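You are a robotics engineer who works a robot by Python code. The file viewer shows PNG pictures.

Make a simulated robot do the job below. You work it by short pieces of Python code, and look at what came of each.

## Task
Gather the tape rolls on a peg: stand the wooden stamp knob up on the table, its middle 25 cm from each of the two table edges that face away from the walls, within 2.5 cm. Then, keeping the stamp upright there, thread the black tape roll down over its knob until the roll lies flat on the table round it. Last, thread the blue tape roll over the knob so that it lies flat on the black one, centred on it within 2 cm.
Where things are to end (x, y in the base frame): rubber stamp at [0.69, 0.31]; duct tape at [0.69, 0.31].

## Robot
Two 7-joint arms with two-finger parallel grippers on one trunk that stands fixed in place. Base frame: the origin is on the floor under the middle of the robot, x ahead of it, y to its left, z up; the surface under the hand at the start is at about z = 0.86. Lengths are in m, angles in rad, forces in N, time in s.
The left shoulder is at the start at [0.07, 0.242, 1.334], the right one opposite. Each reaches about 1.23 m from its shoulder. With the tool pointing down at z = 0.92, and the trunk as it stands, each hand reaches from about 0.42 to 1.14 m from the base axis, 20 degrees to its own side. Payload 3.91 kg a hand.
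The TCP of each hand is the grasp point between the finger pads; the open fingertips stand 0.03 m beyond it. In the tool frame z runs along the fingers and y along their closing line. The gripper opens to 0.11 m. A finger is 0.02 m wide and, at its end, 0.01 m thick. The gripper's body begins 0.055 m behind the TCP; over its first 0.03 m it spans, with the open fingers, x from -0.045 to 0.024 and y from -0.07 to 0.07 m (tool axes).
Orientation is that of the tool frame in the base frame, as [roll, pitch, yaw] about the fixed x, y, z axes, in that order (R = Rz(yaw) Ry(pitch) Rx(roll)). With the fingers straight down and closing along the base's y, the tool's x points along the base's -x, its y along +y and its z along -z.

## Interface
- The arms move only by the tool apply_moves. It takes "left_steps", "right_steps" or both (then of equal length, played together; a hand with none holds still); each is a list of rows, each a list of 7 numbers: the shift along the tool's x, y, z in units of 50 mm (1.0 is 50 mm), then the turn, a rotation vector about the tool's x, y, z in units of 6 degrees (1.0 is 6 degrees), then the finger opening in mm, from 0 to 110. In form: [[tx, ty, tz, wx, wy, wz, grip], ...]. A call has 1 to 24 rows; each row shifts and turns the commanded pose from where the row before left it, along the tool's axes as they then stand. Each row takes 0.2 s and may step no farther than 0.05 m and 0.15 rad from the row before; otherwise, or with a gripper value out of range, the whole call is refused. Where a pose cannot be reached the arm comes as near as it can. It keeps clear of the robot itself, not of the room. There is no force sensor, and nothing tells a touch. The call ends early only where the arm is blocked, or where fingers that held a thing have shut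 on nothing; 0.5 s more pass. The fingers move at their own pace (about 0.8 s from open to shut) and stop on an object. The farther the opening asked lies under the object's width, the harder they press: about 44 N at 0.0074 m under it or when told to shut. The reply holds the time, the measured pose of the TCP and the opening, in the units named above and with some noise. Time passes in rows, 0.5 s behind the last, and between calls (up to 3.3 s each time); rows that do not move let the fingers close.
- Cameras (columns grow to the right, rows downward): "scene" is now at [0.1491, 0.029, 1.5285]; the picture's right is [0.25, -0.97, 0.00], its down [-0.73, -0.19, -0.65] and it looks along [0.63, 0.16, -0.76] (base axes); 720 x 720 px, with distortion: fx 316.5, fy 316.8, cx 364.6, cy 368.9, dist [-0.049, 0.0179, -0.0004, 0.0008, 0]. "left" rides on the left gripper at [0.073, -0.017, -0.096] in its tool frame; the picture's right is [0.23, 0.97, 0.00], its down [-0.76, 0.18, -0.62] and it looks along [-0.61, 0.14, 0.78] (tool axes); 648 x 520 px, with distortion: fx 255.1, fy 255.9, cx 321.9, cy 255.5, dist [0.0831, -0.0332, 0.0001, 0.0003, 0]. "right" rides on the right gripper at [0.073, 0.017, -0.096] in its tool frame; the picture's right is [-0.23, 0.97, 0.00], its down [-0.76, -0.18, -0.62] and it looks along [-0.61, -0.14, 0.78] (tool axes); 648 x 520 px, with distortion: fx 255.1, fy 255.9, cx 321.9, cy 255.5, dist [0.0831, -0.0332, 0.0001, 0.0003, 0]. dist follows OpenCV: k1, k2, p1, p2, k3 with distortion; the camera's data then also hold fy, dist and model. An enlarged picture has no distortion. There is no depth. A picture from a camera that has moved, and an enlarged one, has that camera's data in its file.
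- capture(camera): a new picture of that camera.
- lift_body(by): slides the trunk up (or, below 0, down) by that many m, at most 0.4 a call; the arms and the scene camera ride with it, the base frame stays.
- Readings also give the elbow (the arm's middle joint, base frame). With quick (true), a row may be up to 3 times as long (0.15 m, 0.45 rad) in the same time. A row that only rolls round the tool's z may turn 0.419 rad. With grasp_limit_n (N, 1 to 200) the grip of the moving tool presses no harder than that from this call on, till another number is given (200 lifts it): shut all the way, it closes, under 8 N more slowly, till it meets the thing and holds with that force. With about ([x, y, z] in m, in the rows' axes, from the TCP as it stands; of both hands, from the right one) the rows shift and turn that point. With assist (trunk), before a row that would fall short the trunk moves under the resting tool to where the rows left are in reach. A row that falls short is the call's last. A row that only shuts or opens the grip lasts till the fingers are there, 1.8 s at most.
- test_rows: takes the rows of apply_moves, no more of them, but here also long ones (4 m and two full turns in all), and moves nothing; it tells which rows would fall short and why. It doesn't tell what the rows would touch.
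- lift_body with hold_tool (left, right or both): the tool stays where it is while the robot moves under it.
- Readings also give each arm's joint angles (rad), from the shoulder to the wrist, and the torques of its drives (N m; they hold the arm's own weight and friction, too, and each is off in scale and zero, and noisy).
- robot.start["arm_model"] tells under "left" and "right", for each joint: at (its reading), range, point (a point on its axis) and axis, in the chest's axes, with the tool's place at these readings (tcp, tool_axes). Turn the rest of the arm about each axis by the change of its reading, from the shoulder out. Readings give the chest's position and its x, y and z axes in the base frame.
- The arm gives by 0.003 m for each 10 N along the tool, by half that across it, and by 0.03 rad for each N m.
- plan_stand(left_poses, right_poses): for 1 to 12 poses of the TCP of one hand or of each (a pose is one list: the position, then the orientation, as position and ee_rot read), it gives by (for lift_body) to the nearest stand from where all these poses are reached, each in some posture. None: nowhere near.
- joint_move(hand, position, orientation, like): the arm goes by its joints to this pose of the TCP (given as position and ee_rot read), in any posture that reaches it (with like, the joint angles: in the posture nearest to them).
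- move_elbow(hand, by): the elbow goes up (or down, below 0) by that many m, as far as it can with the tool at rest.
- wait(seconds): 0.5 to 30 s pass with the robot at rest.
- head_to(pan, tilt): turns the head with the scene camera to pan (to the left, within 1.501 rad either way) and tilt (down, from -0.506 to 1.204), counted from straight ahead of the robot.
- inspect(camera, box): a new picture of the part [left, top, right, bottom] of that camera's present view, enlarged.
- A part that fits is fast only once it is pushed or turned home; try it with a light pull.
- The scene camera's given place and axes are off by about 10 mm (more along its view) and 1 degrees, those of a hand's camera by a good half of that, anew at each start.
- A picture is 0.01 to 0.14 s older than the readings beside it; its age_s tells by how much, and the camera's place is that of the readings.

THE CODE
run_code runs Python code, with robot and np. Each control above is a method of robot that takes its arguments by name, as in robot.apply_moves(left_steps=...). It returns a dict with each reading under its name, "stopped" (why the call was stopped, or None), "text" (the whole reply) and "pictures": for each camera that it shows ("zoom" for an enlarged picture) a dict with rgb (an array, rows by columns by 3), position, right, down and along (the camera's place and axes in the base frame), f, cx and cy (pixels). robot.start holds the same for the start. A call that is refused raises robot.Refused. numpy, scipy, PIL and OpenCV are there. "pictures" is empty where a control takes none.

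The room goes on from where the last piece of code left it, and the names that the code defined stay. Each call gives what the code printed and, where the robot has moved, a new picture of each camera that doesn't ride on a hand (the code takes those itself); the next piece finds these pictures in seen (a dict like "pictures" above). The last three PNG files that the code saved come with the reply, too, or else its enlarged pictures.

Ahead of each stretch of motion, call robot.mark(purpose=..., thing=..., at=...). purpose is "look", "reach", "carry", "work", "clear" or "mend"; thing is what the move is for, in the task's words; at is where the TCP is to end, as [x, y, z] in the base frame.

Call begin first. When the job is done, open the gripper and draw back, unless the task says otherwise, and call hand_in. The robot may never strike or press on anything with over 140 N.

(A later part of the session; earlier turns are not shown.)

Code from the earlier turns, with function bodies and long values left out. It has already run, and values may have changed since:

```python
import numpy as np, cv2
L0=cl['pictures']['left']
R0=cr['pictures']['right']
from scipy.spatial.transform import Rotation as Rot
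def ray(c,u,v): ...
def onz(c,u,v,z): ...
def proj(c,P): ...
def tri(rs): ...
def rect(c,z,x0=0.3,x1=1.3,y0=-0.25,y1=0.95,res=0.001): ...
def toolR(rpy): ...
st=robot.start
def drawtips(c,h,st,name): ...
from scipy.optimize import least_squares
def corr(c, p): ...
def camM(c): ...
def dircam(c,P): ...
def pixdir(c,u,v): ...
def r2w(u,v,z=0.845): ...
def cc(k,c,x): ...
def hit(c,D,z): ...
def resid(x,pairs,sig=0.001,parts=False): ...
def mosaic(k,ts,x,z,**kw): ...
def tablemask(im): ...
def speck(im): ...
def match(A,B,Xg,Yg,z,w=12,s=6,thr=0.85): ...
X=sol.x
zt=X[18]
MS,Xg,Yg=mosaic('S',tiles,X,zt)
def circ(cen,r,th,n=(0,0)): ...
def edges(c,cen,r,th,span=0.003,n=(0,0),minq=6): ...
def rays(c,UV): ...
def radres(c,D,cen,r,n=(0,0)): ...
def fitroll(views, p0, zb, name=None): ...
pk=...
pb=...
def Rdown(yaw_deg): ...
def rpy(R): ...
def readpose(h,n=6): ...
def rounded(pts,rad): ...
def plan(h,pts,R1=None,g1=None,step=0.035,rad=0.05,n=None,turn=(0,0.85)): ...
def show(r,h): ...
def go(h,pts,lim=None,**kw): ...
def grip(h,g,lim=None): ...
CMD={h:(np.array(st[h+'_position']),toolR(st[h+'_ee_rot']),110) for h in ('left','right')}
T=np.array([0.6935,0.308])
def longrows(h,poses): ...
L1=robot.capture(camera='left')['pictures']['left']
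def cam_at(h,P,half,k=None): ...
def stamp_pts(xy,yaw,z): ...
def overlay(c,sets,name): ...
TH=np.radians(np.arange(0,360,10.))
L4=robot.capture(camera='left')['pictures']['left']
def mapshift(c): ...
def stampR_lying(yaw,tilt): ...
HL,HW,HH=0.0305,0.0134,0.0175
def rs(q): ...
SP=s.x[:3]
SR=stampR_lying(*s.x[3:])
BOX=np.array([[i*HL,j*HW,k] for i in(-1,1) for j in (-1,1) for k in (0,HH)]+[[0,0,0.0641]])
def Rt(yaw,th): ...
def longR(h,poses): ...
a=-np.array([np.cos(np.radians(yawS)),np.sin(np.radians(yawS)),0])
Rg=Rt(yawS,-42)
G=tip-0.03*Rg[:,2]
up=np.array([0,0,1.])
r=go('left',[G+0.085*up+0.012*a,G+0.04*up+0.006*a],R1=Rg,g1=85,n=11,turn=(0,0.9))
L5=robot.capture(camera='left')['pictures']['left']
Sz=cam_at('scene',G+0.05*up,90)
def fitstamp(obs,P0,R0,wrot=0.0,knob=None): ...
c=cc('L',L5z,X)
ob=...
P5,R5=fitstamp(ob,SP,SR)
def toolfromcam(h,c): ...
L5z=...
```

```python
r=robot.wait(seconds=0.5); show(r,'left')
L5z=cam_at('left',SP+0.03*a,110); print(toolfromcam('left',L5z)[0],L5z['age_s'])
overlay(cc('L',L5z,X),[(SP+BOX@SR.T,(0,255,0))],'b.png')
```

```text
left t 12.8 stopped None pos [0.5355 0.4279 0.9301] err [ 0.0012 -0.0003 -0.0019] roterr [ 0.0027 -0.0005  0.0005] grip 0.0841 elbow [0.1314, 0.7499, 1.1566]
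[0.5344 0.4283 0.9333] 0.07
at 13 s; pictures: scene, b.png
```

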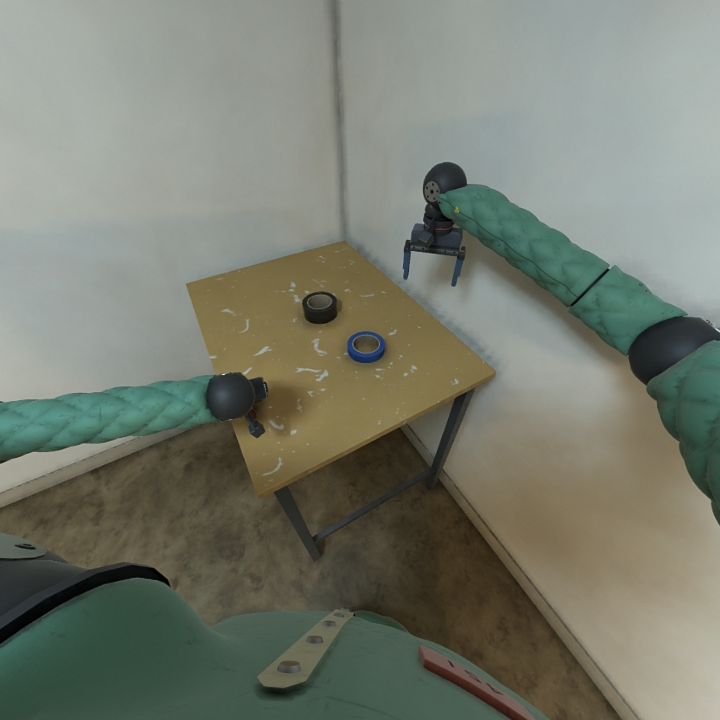

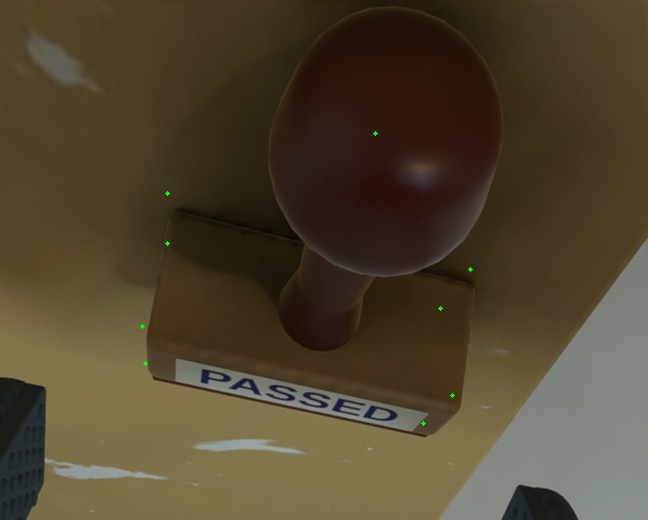

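```python
recs=[(L0,st['left_position'],st['left_ee_rot']),(L1,[0.635,0.5243,0.9903],[-3.141,-0.001,-2.794]),(L4,[0.685,0.3352,0.9919],[3.139,0.001,-3.123]),(L5z,r['left_position'],r['left_ee_rot'])]
A0=toolR(st['left_ee_rot']).T@camM(L0)
for c,p,e in recs:
    R=toolR(e); print(R.T@(c['position']-p),Rot.from_matrix(R.T@camM(c)@A0.T).as_rotvec())
MOUNT={}
for h,k,c0 in (('left','L',L0),('right','R',R0)):
    c=cc(k,c0,X); R=toolR(st[h+'_ee_rot']); MOUNT[h]=(R.T@(c['position']-np.array(st[h+'_position'])),R.T@camM(c))
def hc(h,c,r):
    R=toolR(r[h+'_ee_rot']); d=dict(c); d['position']=np.array(r[h+'_position'])+R@MOUNT[h][0]
    d['right'],d['down'],d['along']=(R@MOUNT[h][1]).T; return d
def tips(h,r):
    R=toolR(r[h+'_ee_rot']); w=r[h+'_gripper_width']/2+X[20]
    return np.array([np.array(r[h+'_position'])+R@np.array([sx*0.0097,sy*w,0.03+X[21]]) for sx in (-1,1) for sy in (-1,1)])
overlay(hc('left',L5z,r),[(SP+BOX@SR.T,(0,255,0)),(tips('left',r),(255,0,0))],'b.png')
```

```text
[ 0.0736 -0.018  -0.0962] [ 0.  0. -0.]
[ 0.0746 -0.0192 -0.0965] [ 0.0025 -0.0048 -0.0019]
[ 0.0725 -0.018  -0.096 ] [-0.001  -0.0028 -0.0028]
[ 0.072  -0.0174 -0.0988] [-0.001  -0.0016 -0.0042]
at 13 s; pictures: b.png
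```

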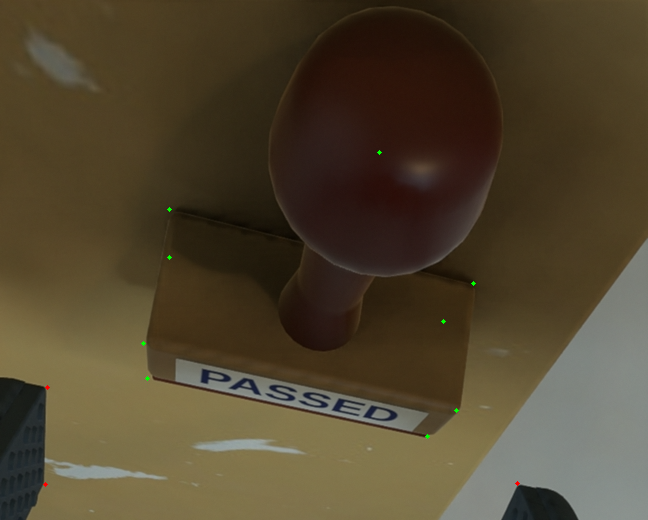

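```python
def err(h,r): return np.array(r[h+'_position'])-CMD[h][0]
r=go('left',[G-err('left',r)+0.0005*Rg[:,1]],n=4)
print(tips('left',r)[:,2]-zt)
r=grip('left',54,lim=35)
rG=r
L6z=cam_at('left',SP+0.03*a,130)
overlay(hc('left',L6z,r),[(SP+BOX@SR.T,(0,255,0)),(tips('left',r),(255,0,0))],'b.png')
```

```text
left t 13.9 stopped None pos [0.5387 0.4324 0.8934] err [ 0.0009  0.0001 -0.0005] roterr [ 0.0027 -0.0005  0.0005] grip 0.0841 elbow [0.1305, 0.7443, 1.141]
[0.0187 0.0189 0.0057 0.0059]
left t 15.2 stopped None pos [0.5387 0.432  0.8935] err [ 0.0009 -0.0003 -0.0004] roterr [-0.001  -0.0007  0.0017] grip 0.0609 elbow [0.1305, 0.7443, 1.141]
at 15 s; pictures: scene, b.png
```

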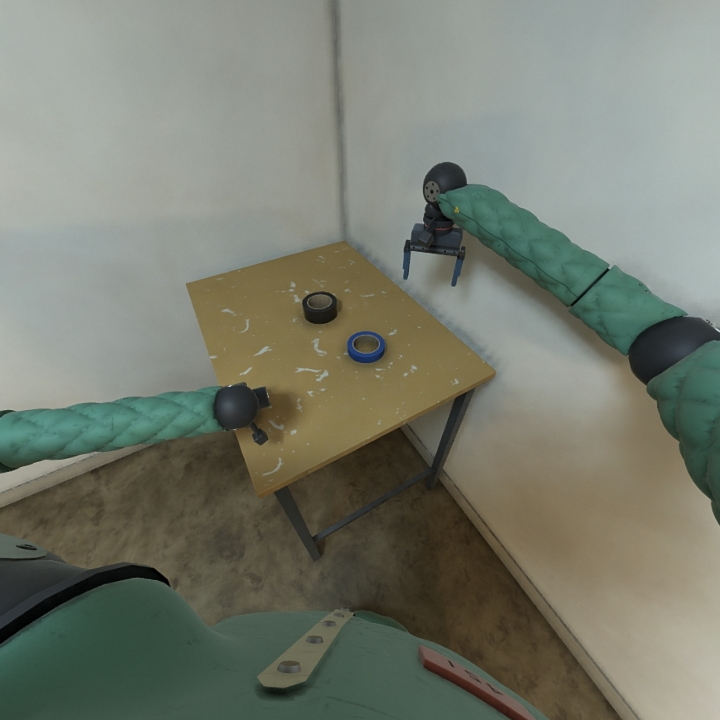

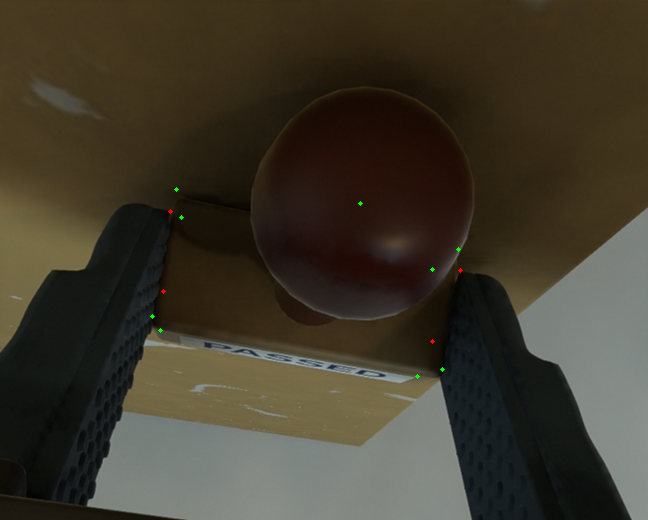

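```python
c=hc('left',L6z,rG)
P6,R6=fitstamp([(c,(HL,-HW,HH),(180,198)),(c,(HL,HW,HH),(156,331)),(c,(-HL,HW,HH),(443,378)),(c,(0,0,0.0641),(361,205))],SP,SR,wrot=10)
RG=toolR(rG['left_ee_rot']); offS=RG.T@(P6-np.array(rG['left_position'])); relS=RG.T@R6
print(offS,relS, np.degrees(np.arctan2(relS[0,2],-relS[2,2])))
th=np.degrees(np.arctan2(relS[0,2],-relS[2,2])); th=float(np.clip(th,45,48))
Rp=Rt(55,th); Pp=np.array([*T,zt])-Rp@offS; print(Pp)
p0=CMD['left'][0]
pts=[p0+0.06*up,Pp+0.06*up,Pp+0.015*up]
rows,_=plan('left',pts,R1=Rp,n=18,turn=(0.08,0.9),rad=0.04); t=robot.test_rows(left_steps=rows)['text']; print(t)
if 'every row' in t:
    robot.mark(purpose='carry',thing='wooden stamp',at=[float(v) for v in Pp])
    r=go('left',pts,R1=Rp,n=18,turn=(0.08,0.9),rad=0.04)
    Rn=toolR(r['left_ee_rot']); Pn=np.array(r['left_position'])+Rn@offS; Sn=Rn@relS
    L7z=cam_at('left',Pn+0.03*up,130); S7z=cam_at('scene',Pn+0.035*up,32)
    overlay(hc('left',L7z,r),[(Pn+BOX@Sn.T,(0,255,0)),(tips('left',r),(255,0,0))],'b.png')
    overlay(cc('S',S7z,X),[(Pn+BOX@Sn.T,(0,255,0)),(tips('left',r),(255,0,0))],'a.png')
    print(Pn,Sn,tips('left',r)[:,2]-Pn[2],r['left_joint angles'])
```

```text
dP [-0.      0.0012  0.0024] drot deg [ 1.1042 -1.7727  0.5676] res mm [-0.2  0.8 -0.3 -1.   0.5 -0.1  0.1  0.2  0.2 -0.3  0.1]
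[-0.0111  0.0007  0.0348] [[-0.007  -0.6819  0.7314]
 [-1.      0.0016 -0.0081]
 [ 0.0043 -0.7315 -0.6818]] 47.009970132070706
[0.7043 0.3223 0.8911]
every row is in reach
left t 19.3 stopped None pos [0.7042 0.3228 0.9049] err [-0.0001  0.0005 -0.0012] roterr [-0.0014 -0.0011 -0.0024] grip 0.0609 elbow [0.3087, 0.617, 1.0249]
[0.6934 0.3085 0.873 ] [[ 0.8187  0.5743  0.0055]
 [-0.5743  0.8187 -0.0032]
 [-0.0063 -0.0005  1.    ]] [0.0047 0.0046 0.0189 0.0188] [0.576, 0.803, -0.634, 1.583, 1.763, -1.754, 1.506]
at 19 s; pictures: scene, b.png, a.png
```

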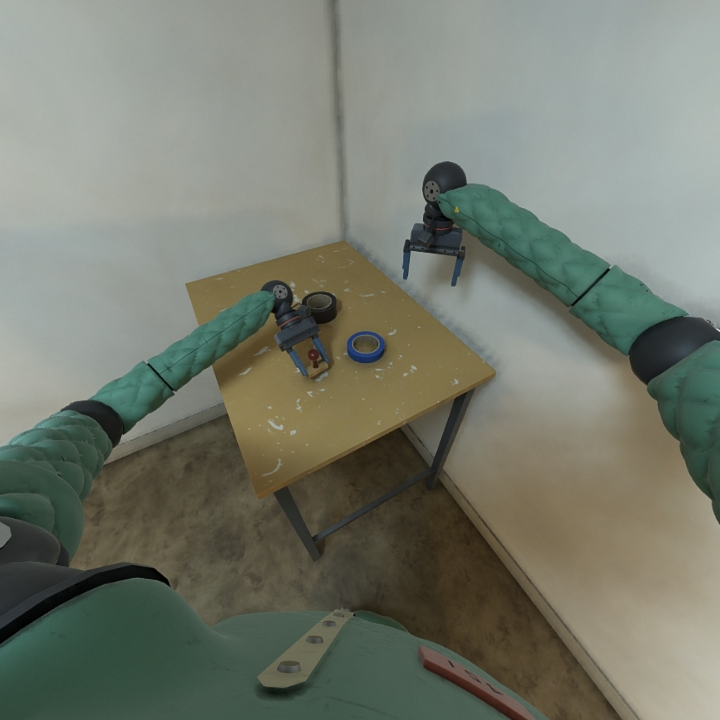

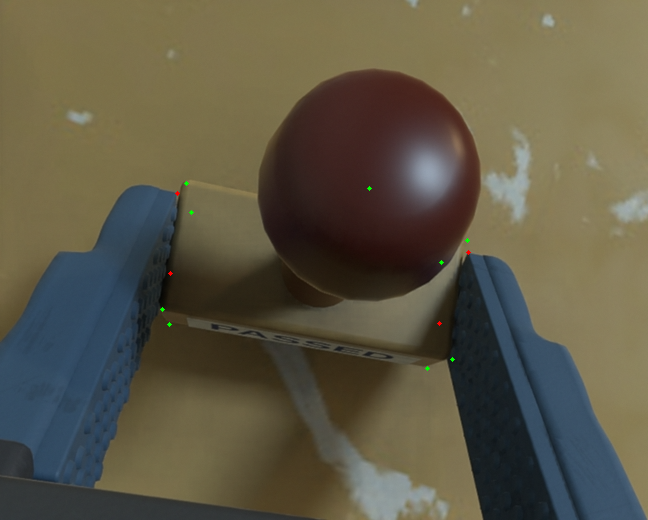

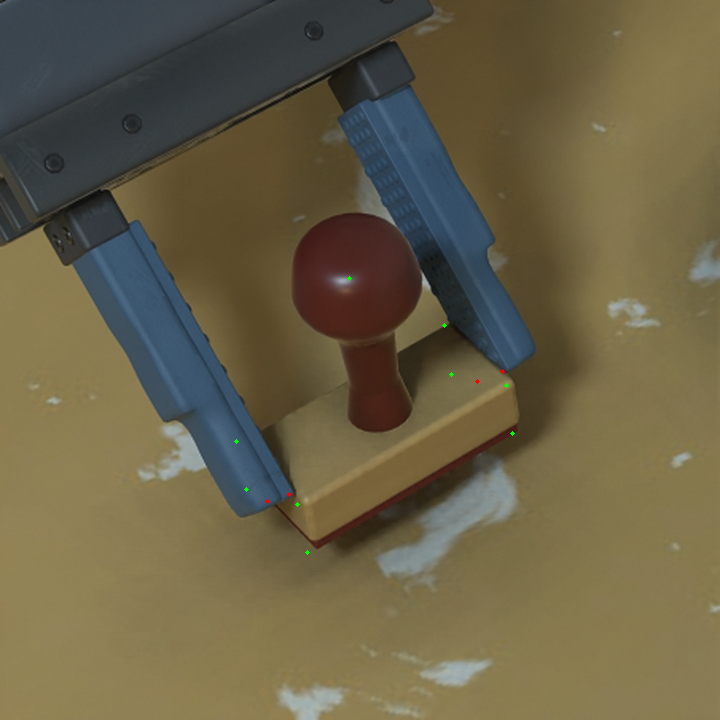

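```python
print(r['left_joint torques'])
r=go('left',[CMD['left'][0]-0.015*up],n=4)
print(r['left_joint torques'])
Rn=toolR(r['left_ee_rot']); Pn=np.array(r['left_position'])+Rn@offS; Sn=Rn@relS
L8z=cam_at('left',Pn+0.03*up,130); S8z=cam_at('scene',Pn+0.035*up,32)
overlay(hc('left',L8z,r),[(Pn+BOX@Sn.T,(0,255,0)),(tips('left',r),(255,0,0))],'b.png')
overlay(cc('S',S8z,X),[(Pn+BOX@Sn.T,(0,255,0)),(tips('left',r),(255,0,0))],'a.png')
print(Pn,mapshift(cc('S',S8z,X)))
L8=robot.capture(camera='left')['pictures']['left']
def relocate(c):
    # camera shift from the speck map
    M=rect(c,zt)[0]; Pa,Pb=match(MS,M,Xg,Yg,zt); D=dircam(c,Pb)
    def f(q):
        d=dict(c); d['position']=c['position']+q[:3]; d['right'],d['down'],d['along']=(Rot.from_rotvec(q[3:]).as_matrix()@camM(c)).T; return d
    s=least_squares(lambda q:np.r_[((hit(f(q),D,zt)-Pa)[:,:2]/0.0003).ravel(),q[:3]/0.003,q[3:]/0.004],np.zeros(6),x_scale=0.01,loss='soft_l1')
    print('reloc n',len(Pa),s.x,'rms',s.fun.std()); return f(s.x),s.x
_=relocate(hc('left',L8,r))
```

```text
[32.5, 19.31, 17.41, 6.12, 0.7, -0.52, 0.02]
left t 20.4 stopped None pos [0.7056 0.3217 0.8927] err [ 0.0013 -0.0006  0.0016] roterr [-0.0002  0.0006 -0.0028] grip 0.0609 elbow [0.3074, 0.6131, 1.0199]
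[30.91, 18.74, 16.1, 5.13, 0.48, -0.24, -0.16]
[0.6947 0.3075 0.8608] (3, array([0.0001, 0.    , 0.    ]), array([0.    , 0.0001, 0.    ]))
reloc n 10 [-0.0004  0.0003 -0.0006  0.0014  0.0006  0.0003] rms 0.33140135161709006
at 20 s; pictures: scene, b.png, a.png
```

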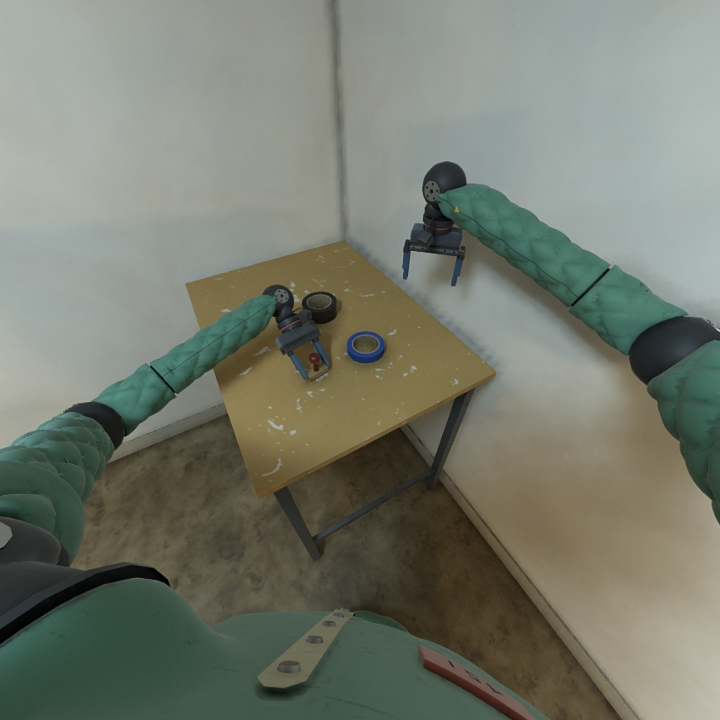

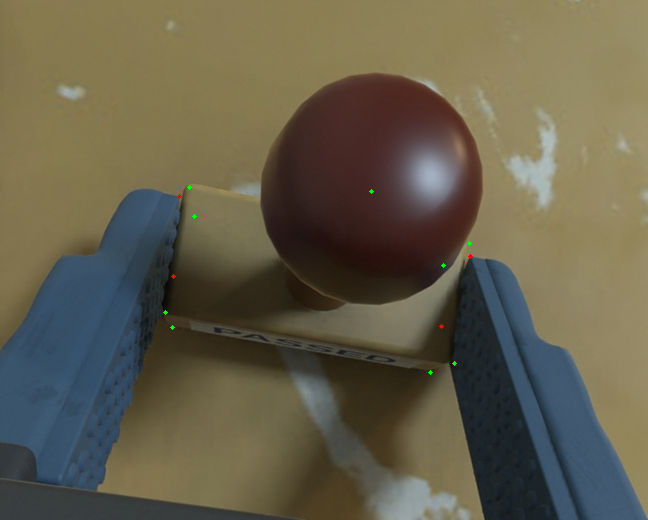

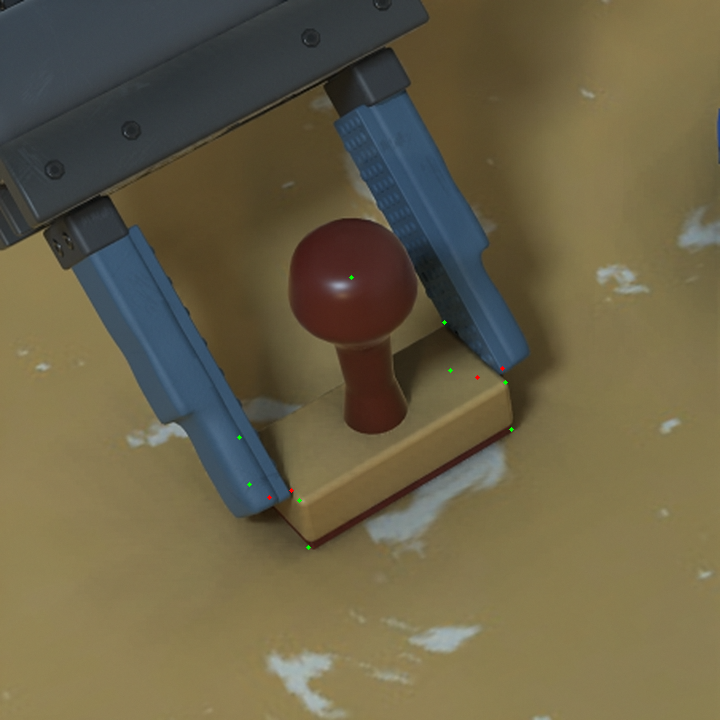

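```python
def go2(h,pts,gs=None,lim=None,**kw):
    rows,end=plan(h,pts,**kw)
    if gs:
        for i in range(gs[0]): rows[i][6]=gs[1]
    a={h+'_steps':rows}
    t=robot.test_rows(**a)['text']
    assert 'every row' in t, t
    if lim: a['grasp_limit_n']=lim
    r=robot.apply_moves(**a); CMD[h]=end; show(r,h); return r
yawK=-25; RK=Rdown(yawK); dK=RK[:,1]
GK=np.array([pk[0],pk[1],zt+0.046])+0.0472*dK
p0,Rc,_=CMD['left']; back=p0-0.06*Rc[:,2]+0.03*up
robot.mark(purpose='clear',thing='wooden stamp',at=[float(v) for v in back])
r=grip('left',80)
robot.mark(purpose='reach',thing='black tape roll',at=[float(v) for v in GK])
r=go2('left',[back,GK+0.115*up,GK+0.06*up],R1=RK,g1=44,gs=(7,80),n=17,turn=(0.14,0.92))
Lk=robot.capture(camera='left')['pictures']['left']
ck=hc('left',Lk,r); _=relocate(ck)
overlay(ck,[(circ([pk[0],pk[1],zt+pk[2]],pk[3],TH),(0,255,0)),(circ([pk[0],pk[1],zt+pk[2]],pk[4],TH),(0,255,0)),(tips('left',r),(255,0,0))],'b.png')
S9z=cam_at('scene',[*T,zt+0.035],28)
Pn=np.array([0.694,0.3073,zt]); Sn=Rot.from_euler('z',-35,degrees=True).as_matrix()
overlay(cc('S',S9z,X),[(Pn+BOX@Sn.T,(0,255,0))],'a.png')
```

```text
left t 21.3 stopped None pos [0.7052 0.3214 0.8905] err [ 0.0009 -0.0009 -0.0006] roterr [-0.0007  0.0035 -0.004 ] grip 0.0798 elbow [0.3114, 0.6137, 1.0174]
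left t 25.0 stopped None pos [0.9767 0.4365 0.9638] err [-0.0008  0.0001 -0.0014] roterr [-0.0022 -0.0034  0.0017] grip 0.044 elbow [0.4776, 0.5624, 1.1791]
reloc n 17 [ 0.0004  0.0007 -0.0002 -0.0001 -0.0053  0.0017] rms 0.5928467180474671
at 25 s; pictures: scene, b.png, a.png
```

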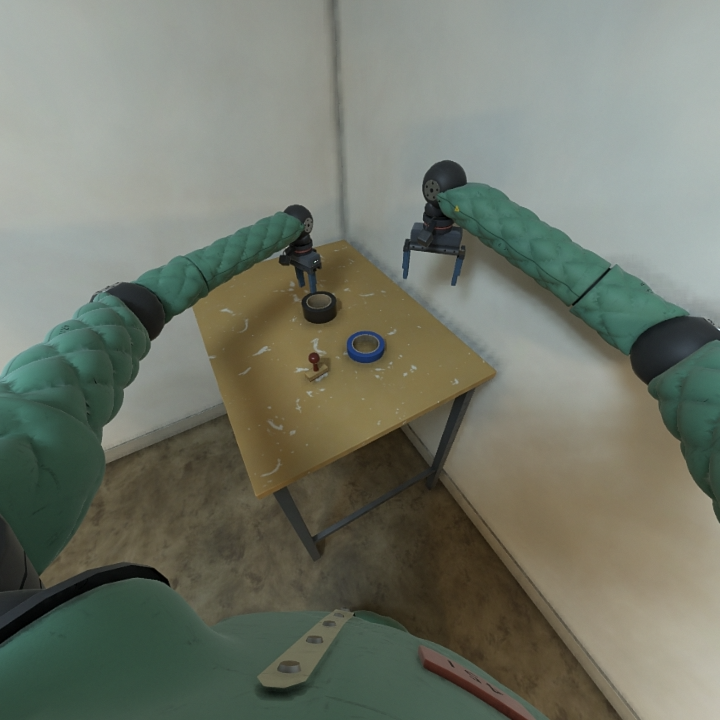

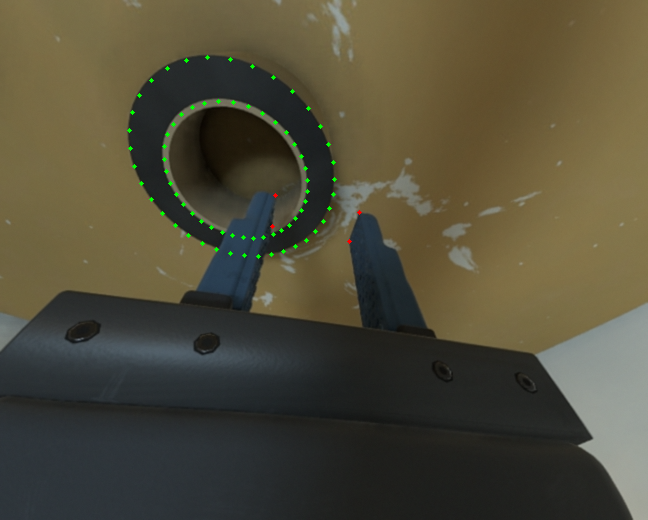

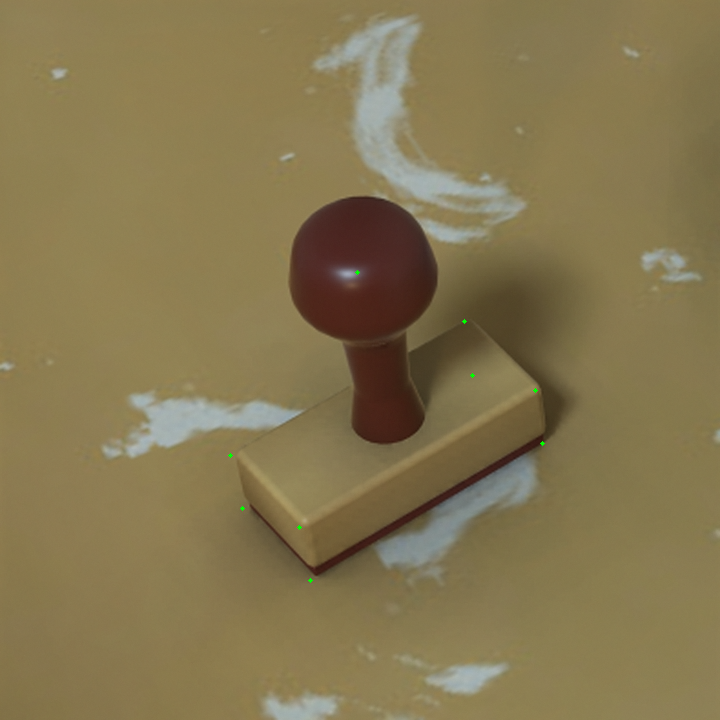

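```python
S9w=cam_at('scene',[*T,zt+0.035],70); ms=mapshift(cc('S',S9w,X)); print(ms)
c=cc('S',S9z,X); c['position']=c['position']-ms[1]
cor=np.array([onz(c,*q,zt+HH) for q in ((235,455),(471,319),(543,387),(306,525))])
print(cor,cor.mean(0),onz(c,363.5,270.5,zt+0.0641))
e=(cor[1]+cor[2]-cor[0]-cor[3])/2; print(np.linalg.norm(e),np.degrees(np.arctan2(e[1],e[0])))
ST=(cor.mean(0)[:2]+onz(c,363.5,270.5,zt+0.0641)[:2])/2; print(ST)
r=go('left',[GK-err('left',r)-0.001*up],n=5)
r=grip('left',0,lim=200); rK=r
Lk2=robot.inspect(camera='left',box=[40,50,420,355])['pictures']['zoom']
ck=hc('left',Lk2,r)
overlay(ck,[(circ([pk[0],pk[1],zt+pk[2]],pk[3],TH),(0,255,0)),(circ([pk[0],pk[1],zt+pk[2]],pk[4],TH),(0,255,0)),(tips('left',r),(255,0,0))],'b.png')
Sk=cam_at('scene',[pk[0],pk[1],zt+0.05],32)
overlay(cc('S',Sk,X),[(circ([pk[0],pk[1],zt+pk[2]],pk[4],TH),(0,255,0))],'a.png')
```

```text
(60, array([0.0002, 0.0001, 0.    ]), array([0.0001, 0.0002, 0.    ]))
[[0.6768 0.3346 0.8767]
 [0.7276 0.2995 0.8767]
 [0.7123 0.2773 0.8767]
 [0.6621 0.3126 0.8767]] [0.6947 0.306  0.8767] [0.6945 0.306  0.9233]
0.061578768230886934 -34.90836073556932
[0.6946 0.306 ]
left t 26.6 stopped None pos [0.9793 0.4371 0.9045] err [ 0.001   0.0007 -0.0011] roterr [-0.0022 -0.0034  0.0017] grip 0.044 elbow [0.4786, 0.5477, 1.1531]
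left t 28.1 stopped None pos [0.9793 0.4363 0.9054] err [ 0.001  -0.0001 -0.0002] roterr [-0.0014 -0.0016  0.0017] grip 0.0201 elbow [0.4773, 0.5484, 1.153]
at 28 s; pictures: scene, b.png, a.png
```

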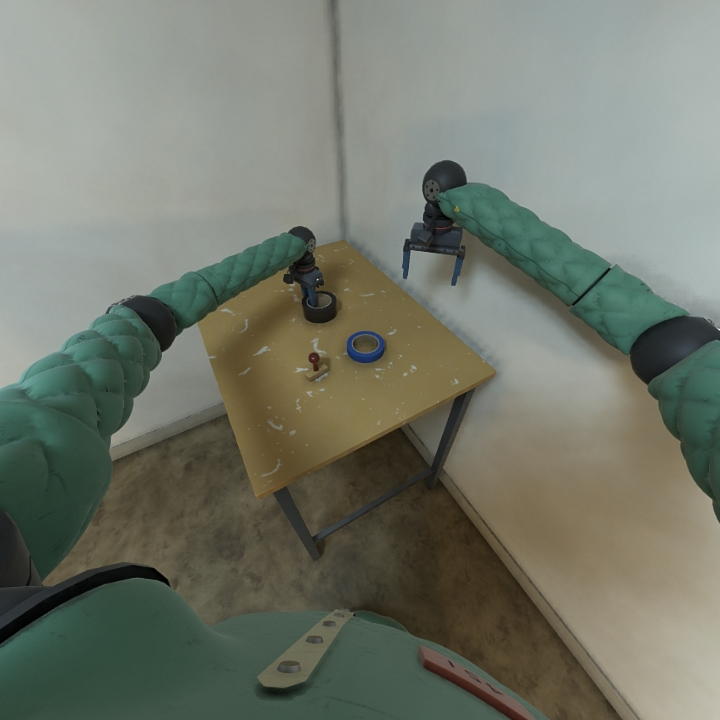

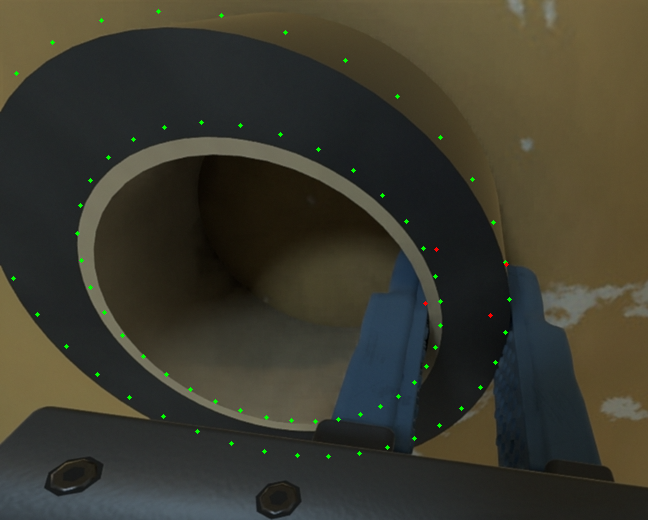

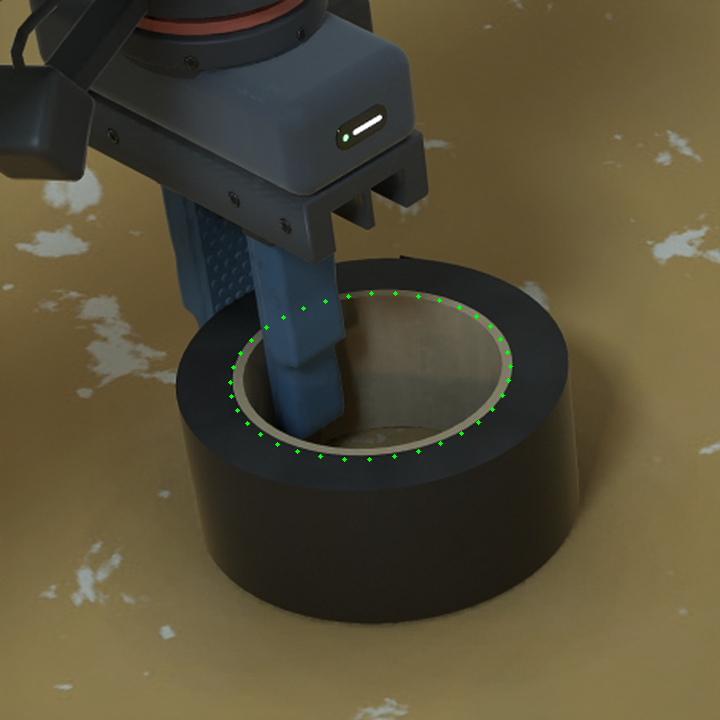

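```python
def fitheld(c,cen,Ro,Rc,rng_o=(0,360),rng_c=(0,360),name=None,spans=(0.004,0.002,0.001),extra=()):
    q=np.r_[cen,0,0]
    views=[(c,Ro,rng_o),(c,Rc,rng_c)]+list(extra)
    for span in spans:
        ob=[]
        for cam,R_,rg in views:
            E=edges(cam,q[:3],R_,np.radians(np.arange(*rg,3.)),span,n=q[3:],minq=6)
            if len(E): ob.append((cam,R_,rays(cam,E),E))
        s=least_squares(lambda q:np.concatenate([radres(cam,D,q[:3],R_,q[3:]) for cam,R_,D,E in ob]),q,loss='cauchy',f_scale=0.0002,x_scale=[.01,.01,.01,.1,.1]); q=s.x
    if name:
        overlay(c,[(circ(q[:3],Ro,TH,q[3:]),(0,255,0)),(circ(q[:3],Rc,TH,q[3:]),(0,255,0))],name)
    print('top centre',q[:3],'tilt deg',np.degrees(q[3:]),'res',np.median(np.abs(s.fun)))
    return q[:3],Rot.from_rotvec([*q[3:],0]).as_matrix()[:,2]
cK,nK=fitheld(ck,[pk[0]+0.002,pk[1]-0.0005,zt+pk[2]],pk[3],pk[4])
offK=cK-np.array(rK['left_position']); print(offK)
PK=np.array([ST[0]-offK[0],ST[1]-offK[1],rK['left_position'][2]])+0.001*dK
robot.mark(purpose='carry',thing='black tape roll',at=[float(v) for v in PK])
p0=CMD['left'][0]
r=go2('left',[p0+0.11*up,PK+0.115*up,PK+0.092*up],n=18,rad=0.07)
Lk3=robot.inspect(camera='left',box=[20,30,420,350])['pictures']['zoom']; ck=hc('left',Lk3,r)
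cK,nK=fitheld(ck,np.array(r['left_position'])+offK,pk[3],pk[4])
print(cK-r['left_position'],'bottom',cK-nK*pk[2],'stamp',ST)
SnF=Rot.from_euler('z',-34.9,degrees=True).as_matrix(); SBOX=np.array([*ST,zt])+BOX@SnF.T
nn=(-nK[1],nK[0])
overlay(ck,[(circ(cK,pk[3],TH,nn),(0,255,0)),(circ(cK,pk[4],TH,nn),(0,255,0)),(circ(cK-nK*pk[2],0.038,TH,nn),(255,255,0)),(SBOX,(0,255,255))],'b.png')
Sk=cam_at('scene',[*ST,zt+0.09],50)
overlay(cc('S',Sk,X),[(circ(cK,pk[4],TH,nn),(0,255,0)),(circ(cK-nK*pk[2],pk[3],TH,nn),(255,255,0)),(SBOX,(0,255,255))],'a.png')
```

```text
top centre [0.9596 0.3934 0.9091] tilt deg [-0.0541  0.0318] res 3.7529450226201494e-05
[-0.0197 -0.0429  0.0037]
left t 32.8 stopped None pos [0.7161 0.3487 0.996 ] err [ 0.0014 -0.0011 -0.0014] roterr [-0.0014 -0.0016  0.0017] grip 0.0201 elbow [0.335, 0.6892, 1.1777]
top centre [0.6964 0.3058 0.9997] tilt deg [-0.0354  0.0509] res 3.779209677710893e-05
[-0.0197 -0.0429  0.0037] bottom [0.6964 0.3058 0.9517] stamp [0.6946 0.306 ]
at 33 s; pictures: scene, b.png, a.png
```

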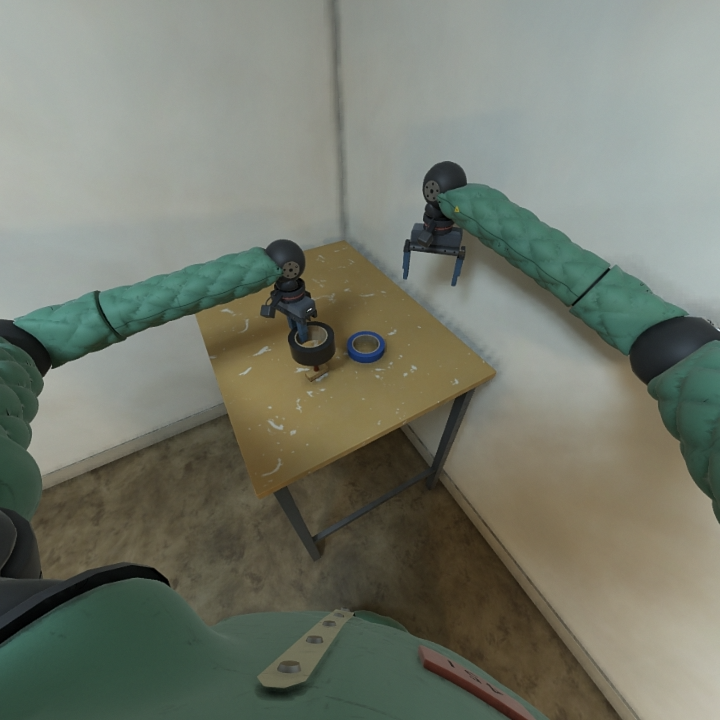

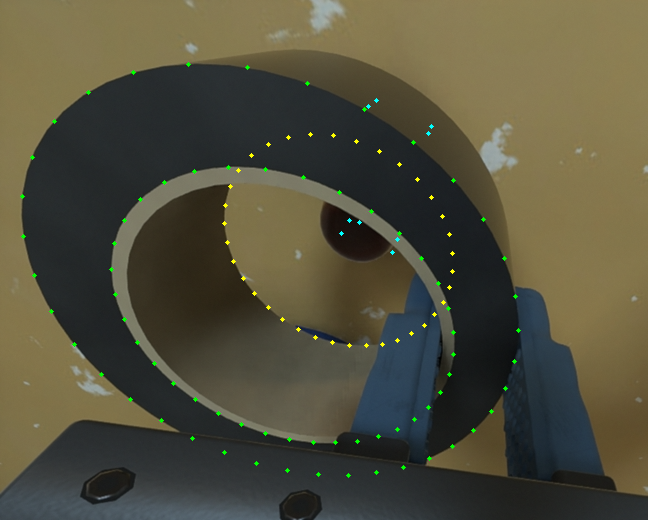

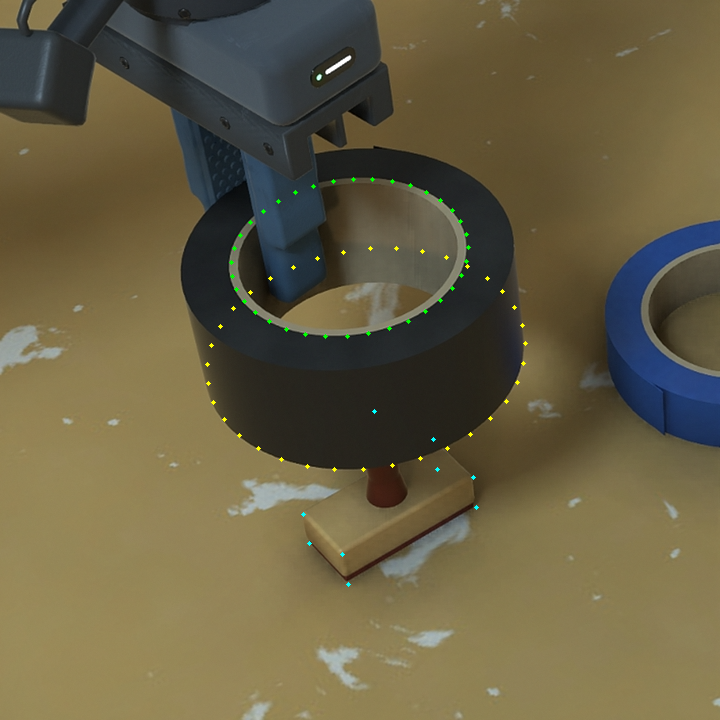

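```python
p0=CMD['left'][0]
r=go('left',[p0+np.array([-0.0012,0.0004,-0.066])],n=6)
Lk4=robot.inspect(camera='left',box=[20,30,420,350])['pictures']['zoom']; ck=hc('left',Lk4,r)
cK,nK=fitheld(ck,np.array(r['left_position'])+offK,pk[3],pk[4]); nn=(-nK[1],nK[0])
print('bottom',cK-nK*pk[2],'stamp',ST,r['left_joint torques'])
overlay(ck,[(circ(cK,pk[4],TH,nn),(0,255,0)),(circ([*ST,zt+0.0641],0.0152,TH),(0,255,255))],'b.png')
Sk=cam_at('scene',[*ST,zt+0.05],36)
overlay(cc('S',Sk,X),[(circ([*ST,cK[2]],pk[4],TH),(0,255,0)),(SBOX,(0,255,255))],'a.png')
```

```text
left t 34.3 stopped None pos [0.7143 0.35   0.9309] err [ 0.0008 -0.0002 -0.0005] roterr [-0.0014 -0.0016  0.0017] grip 0.0201 elbow [0.3333, 0.6809, 1.1541]
top centre [0.6946 0.3071 0.9346] tilt deg [-0.0384  0.052 ] res 3.800333888026586e-05
bottom [0.6946 0.3071 0.8866] stamp [0.6946 0.306 ] [33.67, 14.53, 21.4, 3.83, 0.1, -0.27, -0.1]
at 34 s; pictures: scene, b.png, a.png
```

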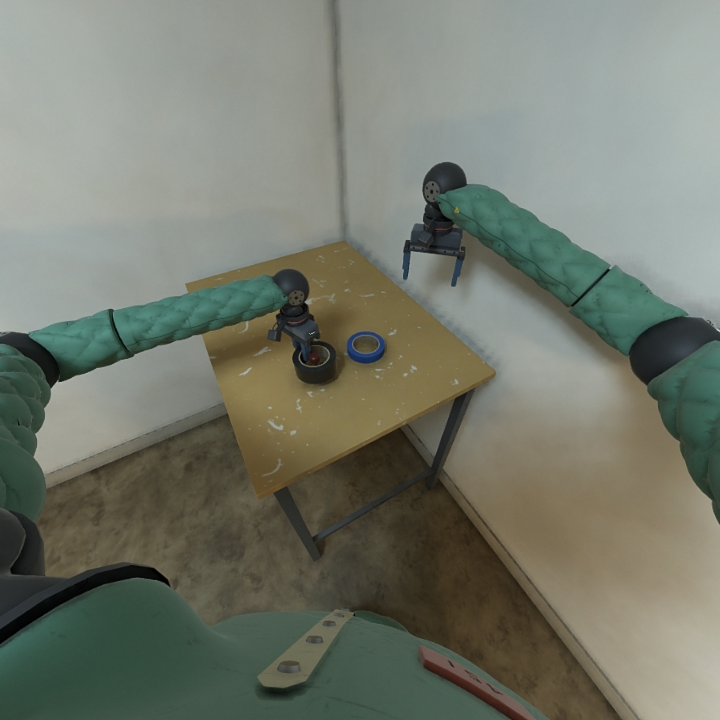

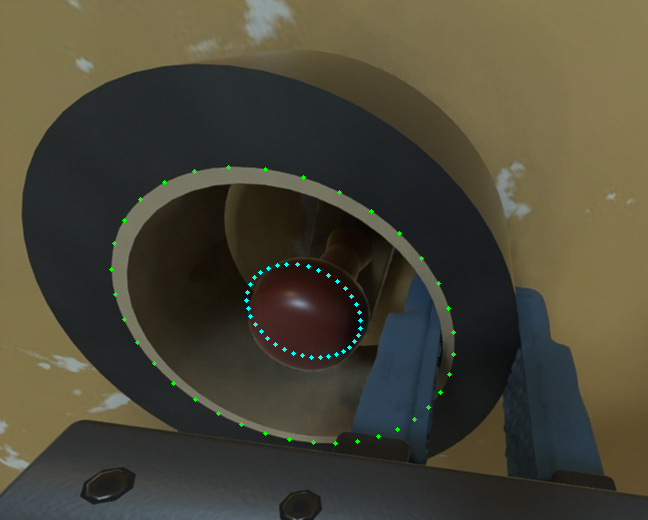

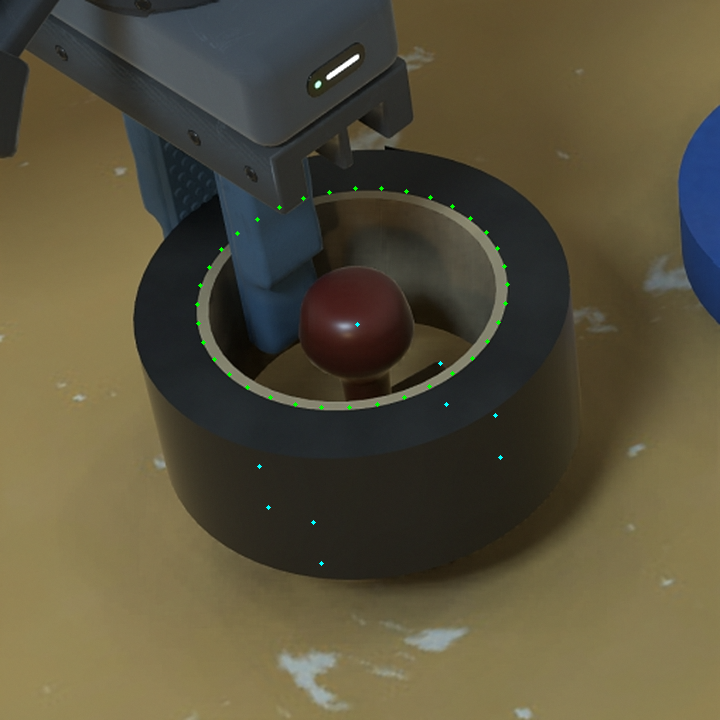

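```python
p0=CMD['left'][0]
r=go('left',[p0+np.array([0.0006,0.0004,-0.0272])],n=5)
Lk5=robot.inspect(camera='left',box=[20,30,420,350])['pictures']['zoom']; ck=hc('left',Lk5,r)
cK,nK=fitheld(ck,np.array(r['left_position'])+offK,pk[3],pk[4]); nn=(-nK[1],nK[0])
print('bottom',cK-nK*pk[2],'stamp',ST,r['left_joint torques'])
overlay(ck,[(circ(cK,pk[4],TH,nn),(0,255,0)),(circ([*ST,zt+0.0641],0.0152,TH),(0,255,255))],'b.png')
Sk=cam_at('scene',[*ST,zt+0.05],36)
overlay(cc('S',Sk,X),[(circ([*ST,zt+pk[2]],pk[4],TH),(0,255,0)),(circ([*ST,zt],pk[3],TH),(255,255,0)),(SBOX,(0,255,255))],'a.png')
```

```text
left t 35.6 stopped None pos [0.7146 0.3496 0.9047] err [ 0.0005 -0.001   0.0005] roterr [-0.0032 -0.0007  0.0017] grip 0.0201 elbow [0.3312, 0.6789, 1.1473]
top centre [0.6949 0.3068 0.9085] tilt deg [-0.1445  0.1672] res 3.960281720622599e-05
bottom [0.6948 0.3066 0.8605] stamp [0.6946 0.306 ] [32.16, 15.41, 20.62, 2.89, 0.16, -0.32, -0.05]
at 36 s; pictures: scene, b.png, a.png
```

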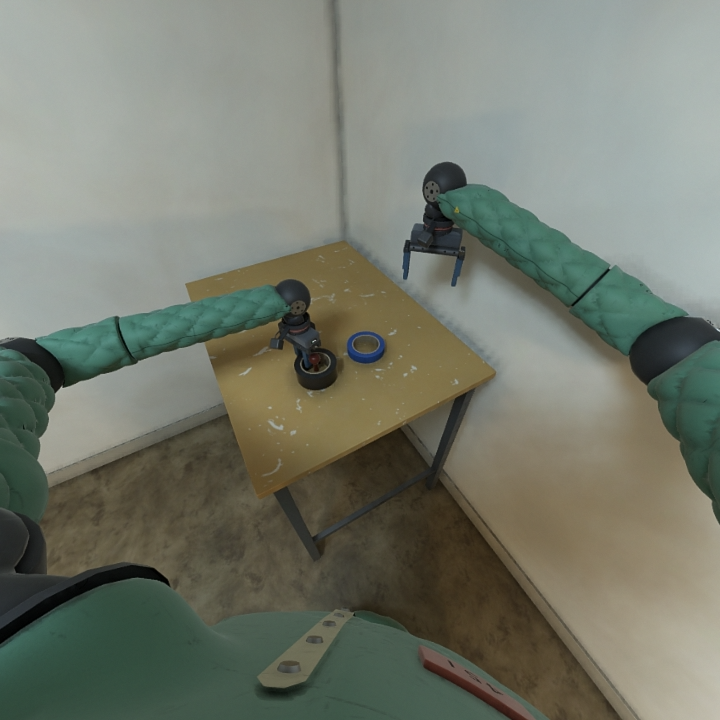

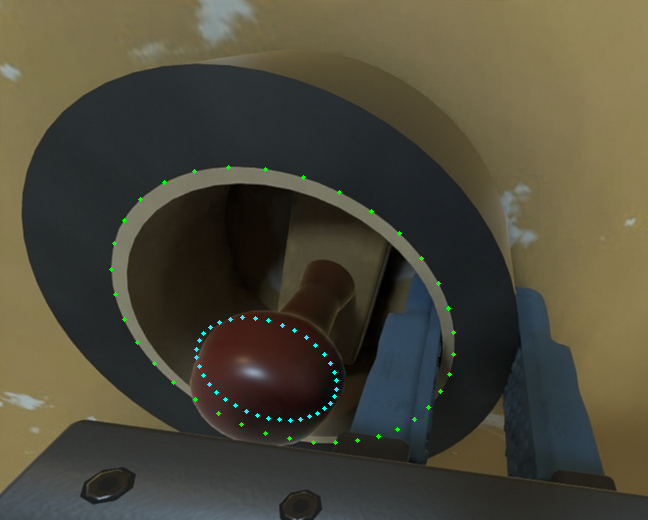

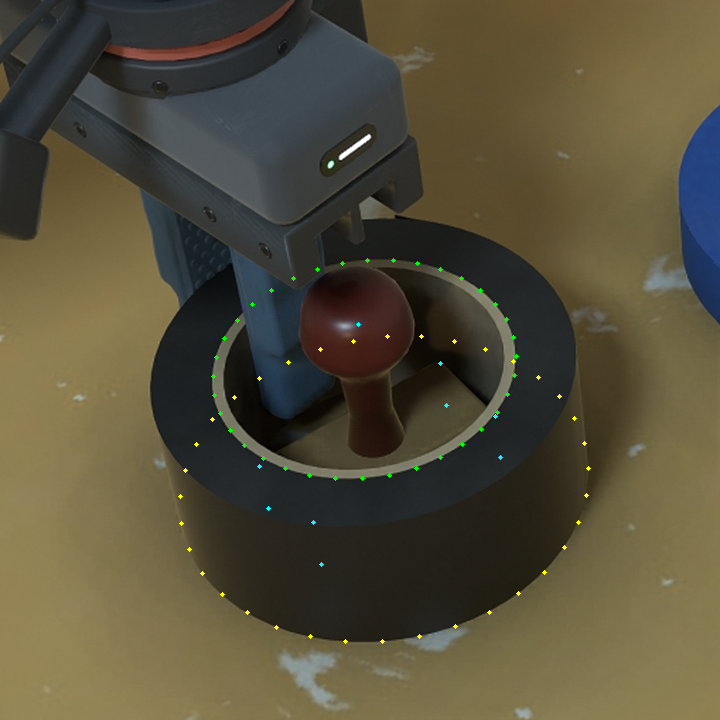

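```python
GB=np.array([pb[0],pb[1],0.8945])+0.0464*dK
p0=CMD['left'][0]
robot.mark(purpose='clear',thing='black tape roll',at=[float(v) for v in p0+0.08*up])
r=grip('left',26)
assert r['left_gripper_width']>0.024
robot.mark(purpose='reach',thing='blue tape roll',at=[float(v) for v in GB])
r=go2('left',[p0+0.115*up,GB+0.115*up,GB+0.045*up],g1=44,gs=(9,26),n=18,rad=0.035)
Lb_=robot.inspect(camera='left',box=[60,20,420,308])['pictures']['zoom']; ck=hc('left',Lb_,r)
cB,nB=fitheld(ck,[pb[0],pb[1],zt+pb[2]],pb[3],pb[4],name='b.png')
Sk=cam_at('scene',[0.76,0.26,zt+0.04],62)
overlay(cc('S',Sk,X),[(circ([*ST,zt+pk[2]],pk[4],TH),(0,255,0)),(SBOX[-1:],(0,255,255))],'a.png')
```

```text
left t 36.4 stopped None pos [0.7154 0.3502 0.904 ] err [ 0.0013 -0.0004 -0.0002] roterr [-0.0032 -0.0007  0.0017] grip 0.026 elbow [0.3312, 0.6789, 1.1473]
left t 40.3 stopped None pos [0.8446 0.2407 0.9392] err [ 0.0011 -0.0004 -0.0003] roterr [-0.0038  0.0051  0.0017] grip 0.044 elbow [0.4536, 0.5657, 1.1333]
top centre [0.8235 0.1996 0.8844] tilt deg [-0.0006  0.1687] res 3.7118686085857444e-05
at 40 s; pictures: scene, b.png, a.png
```

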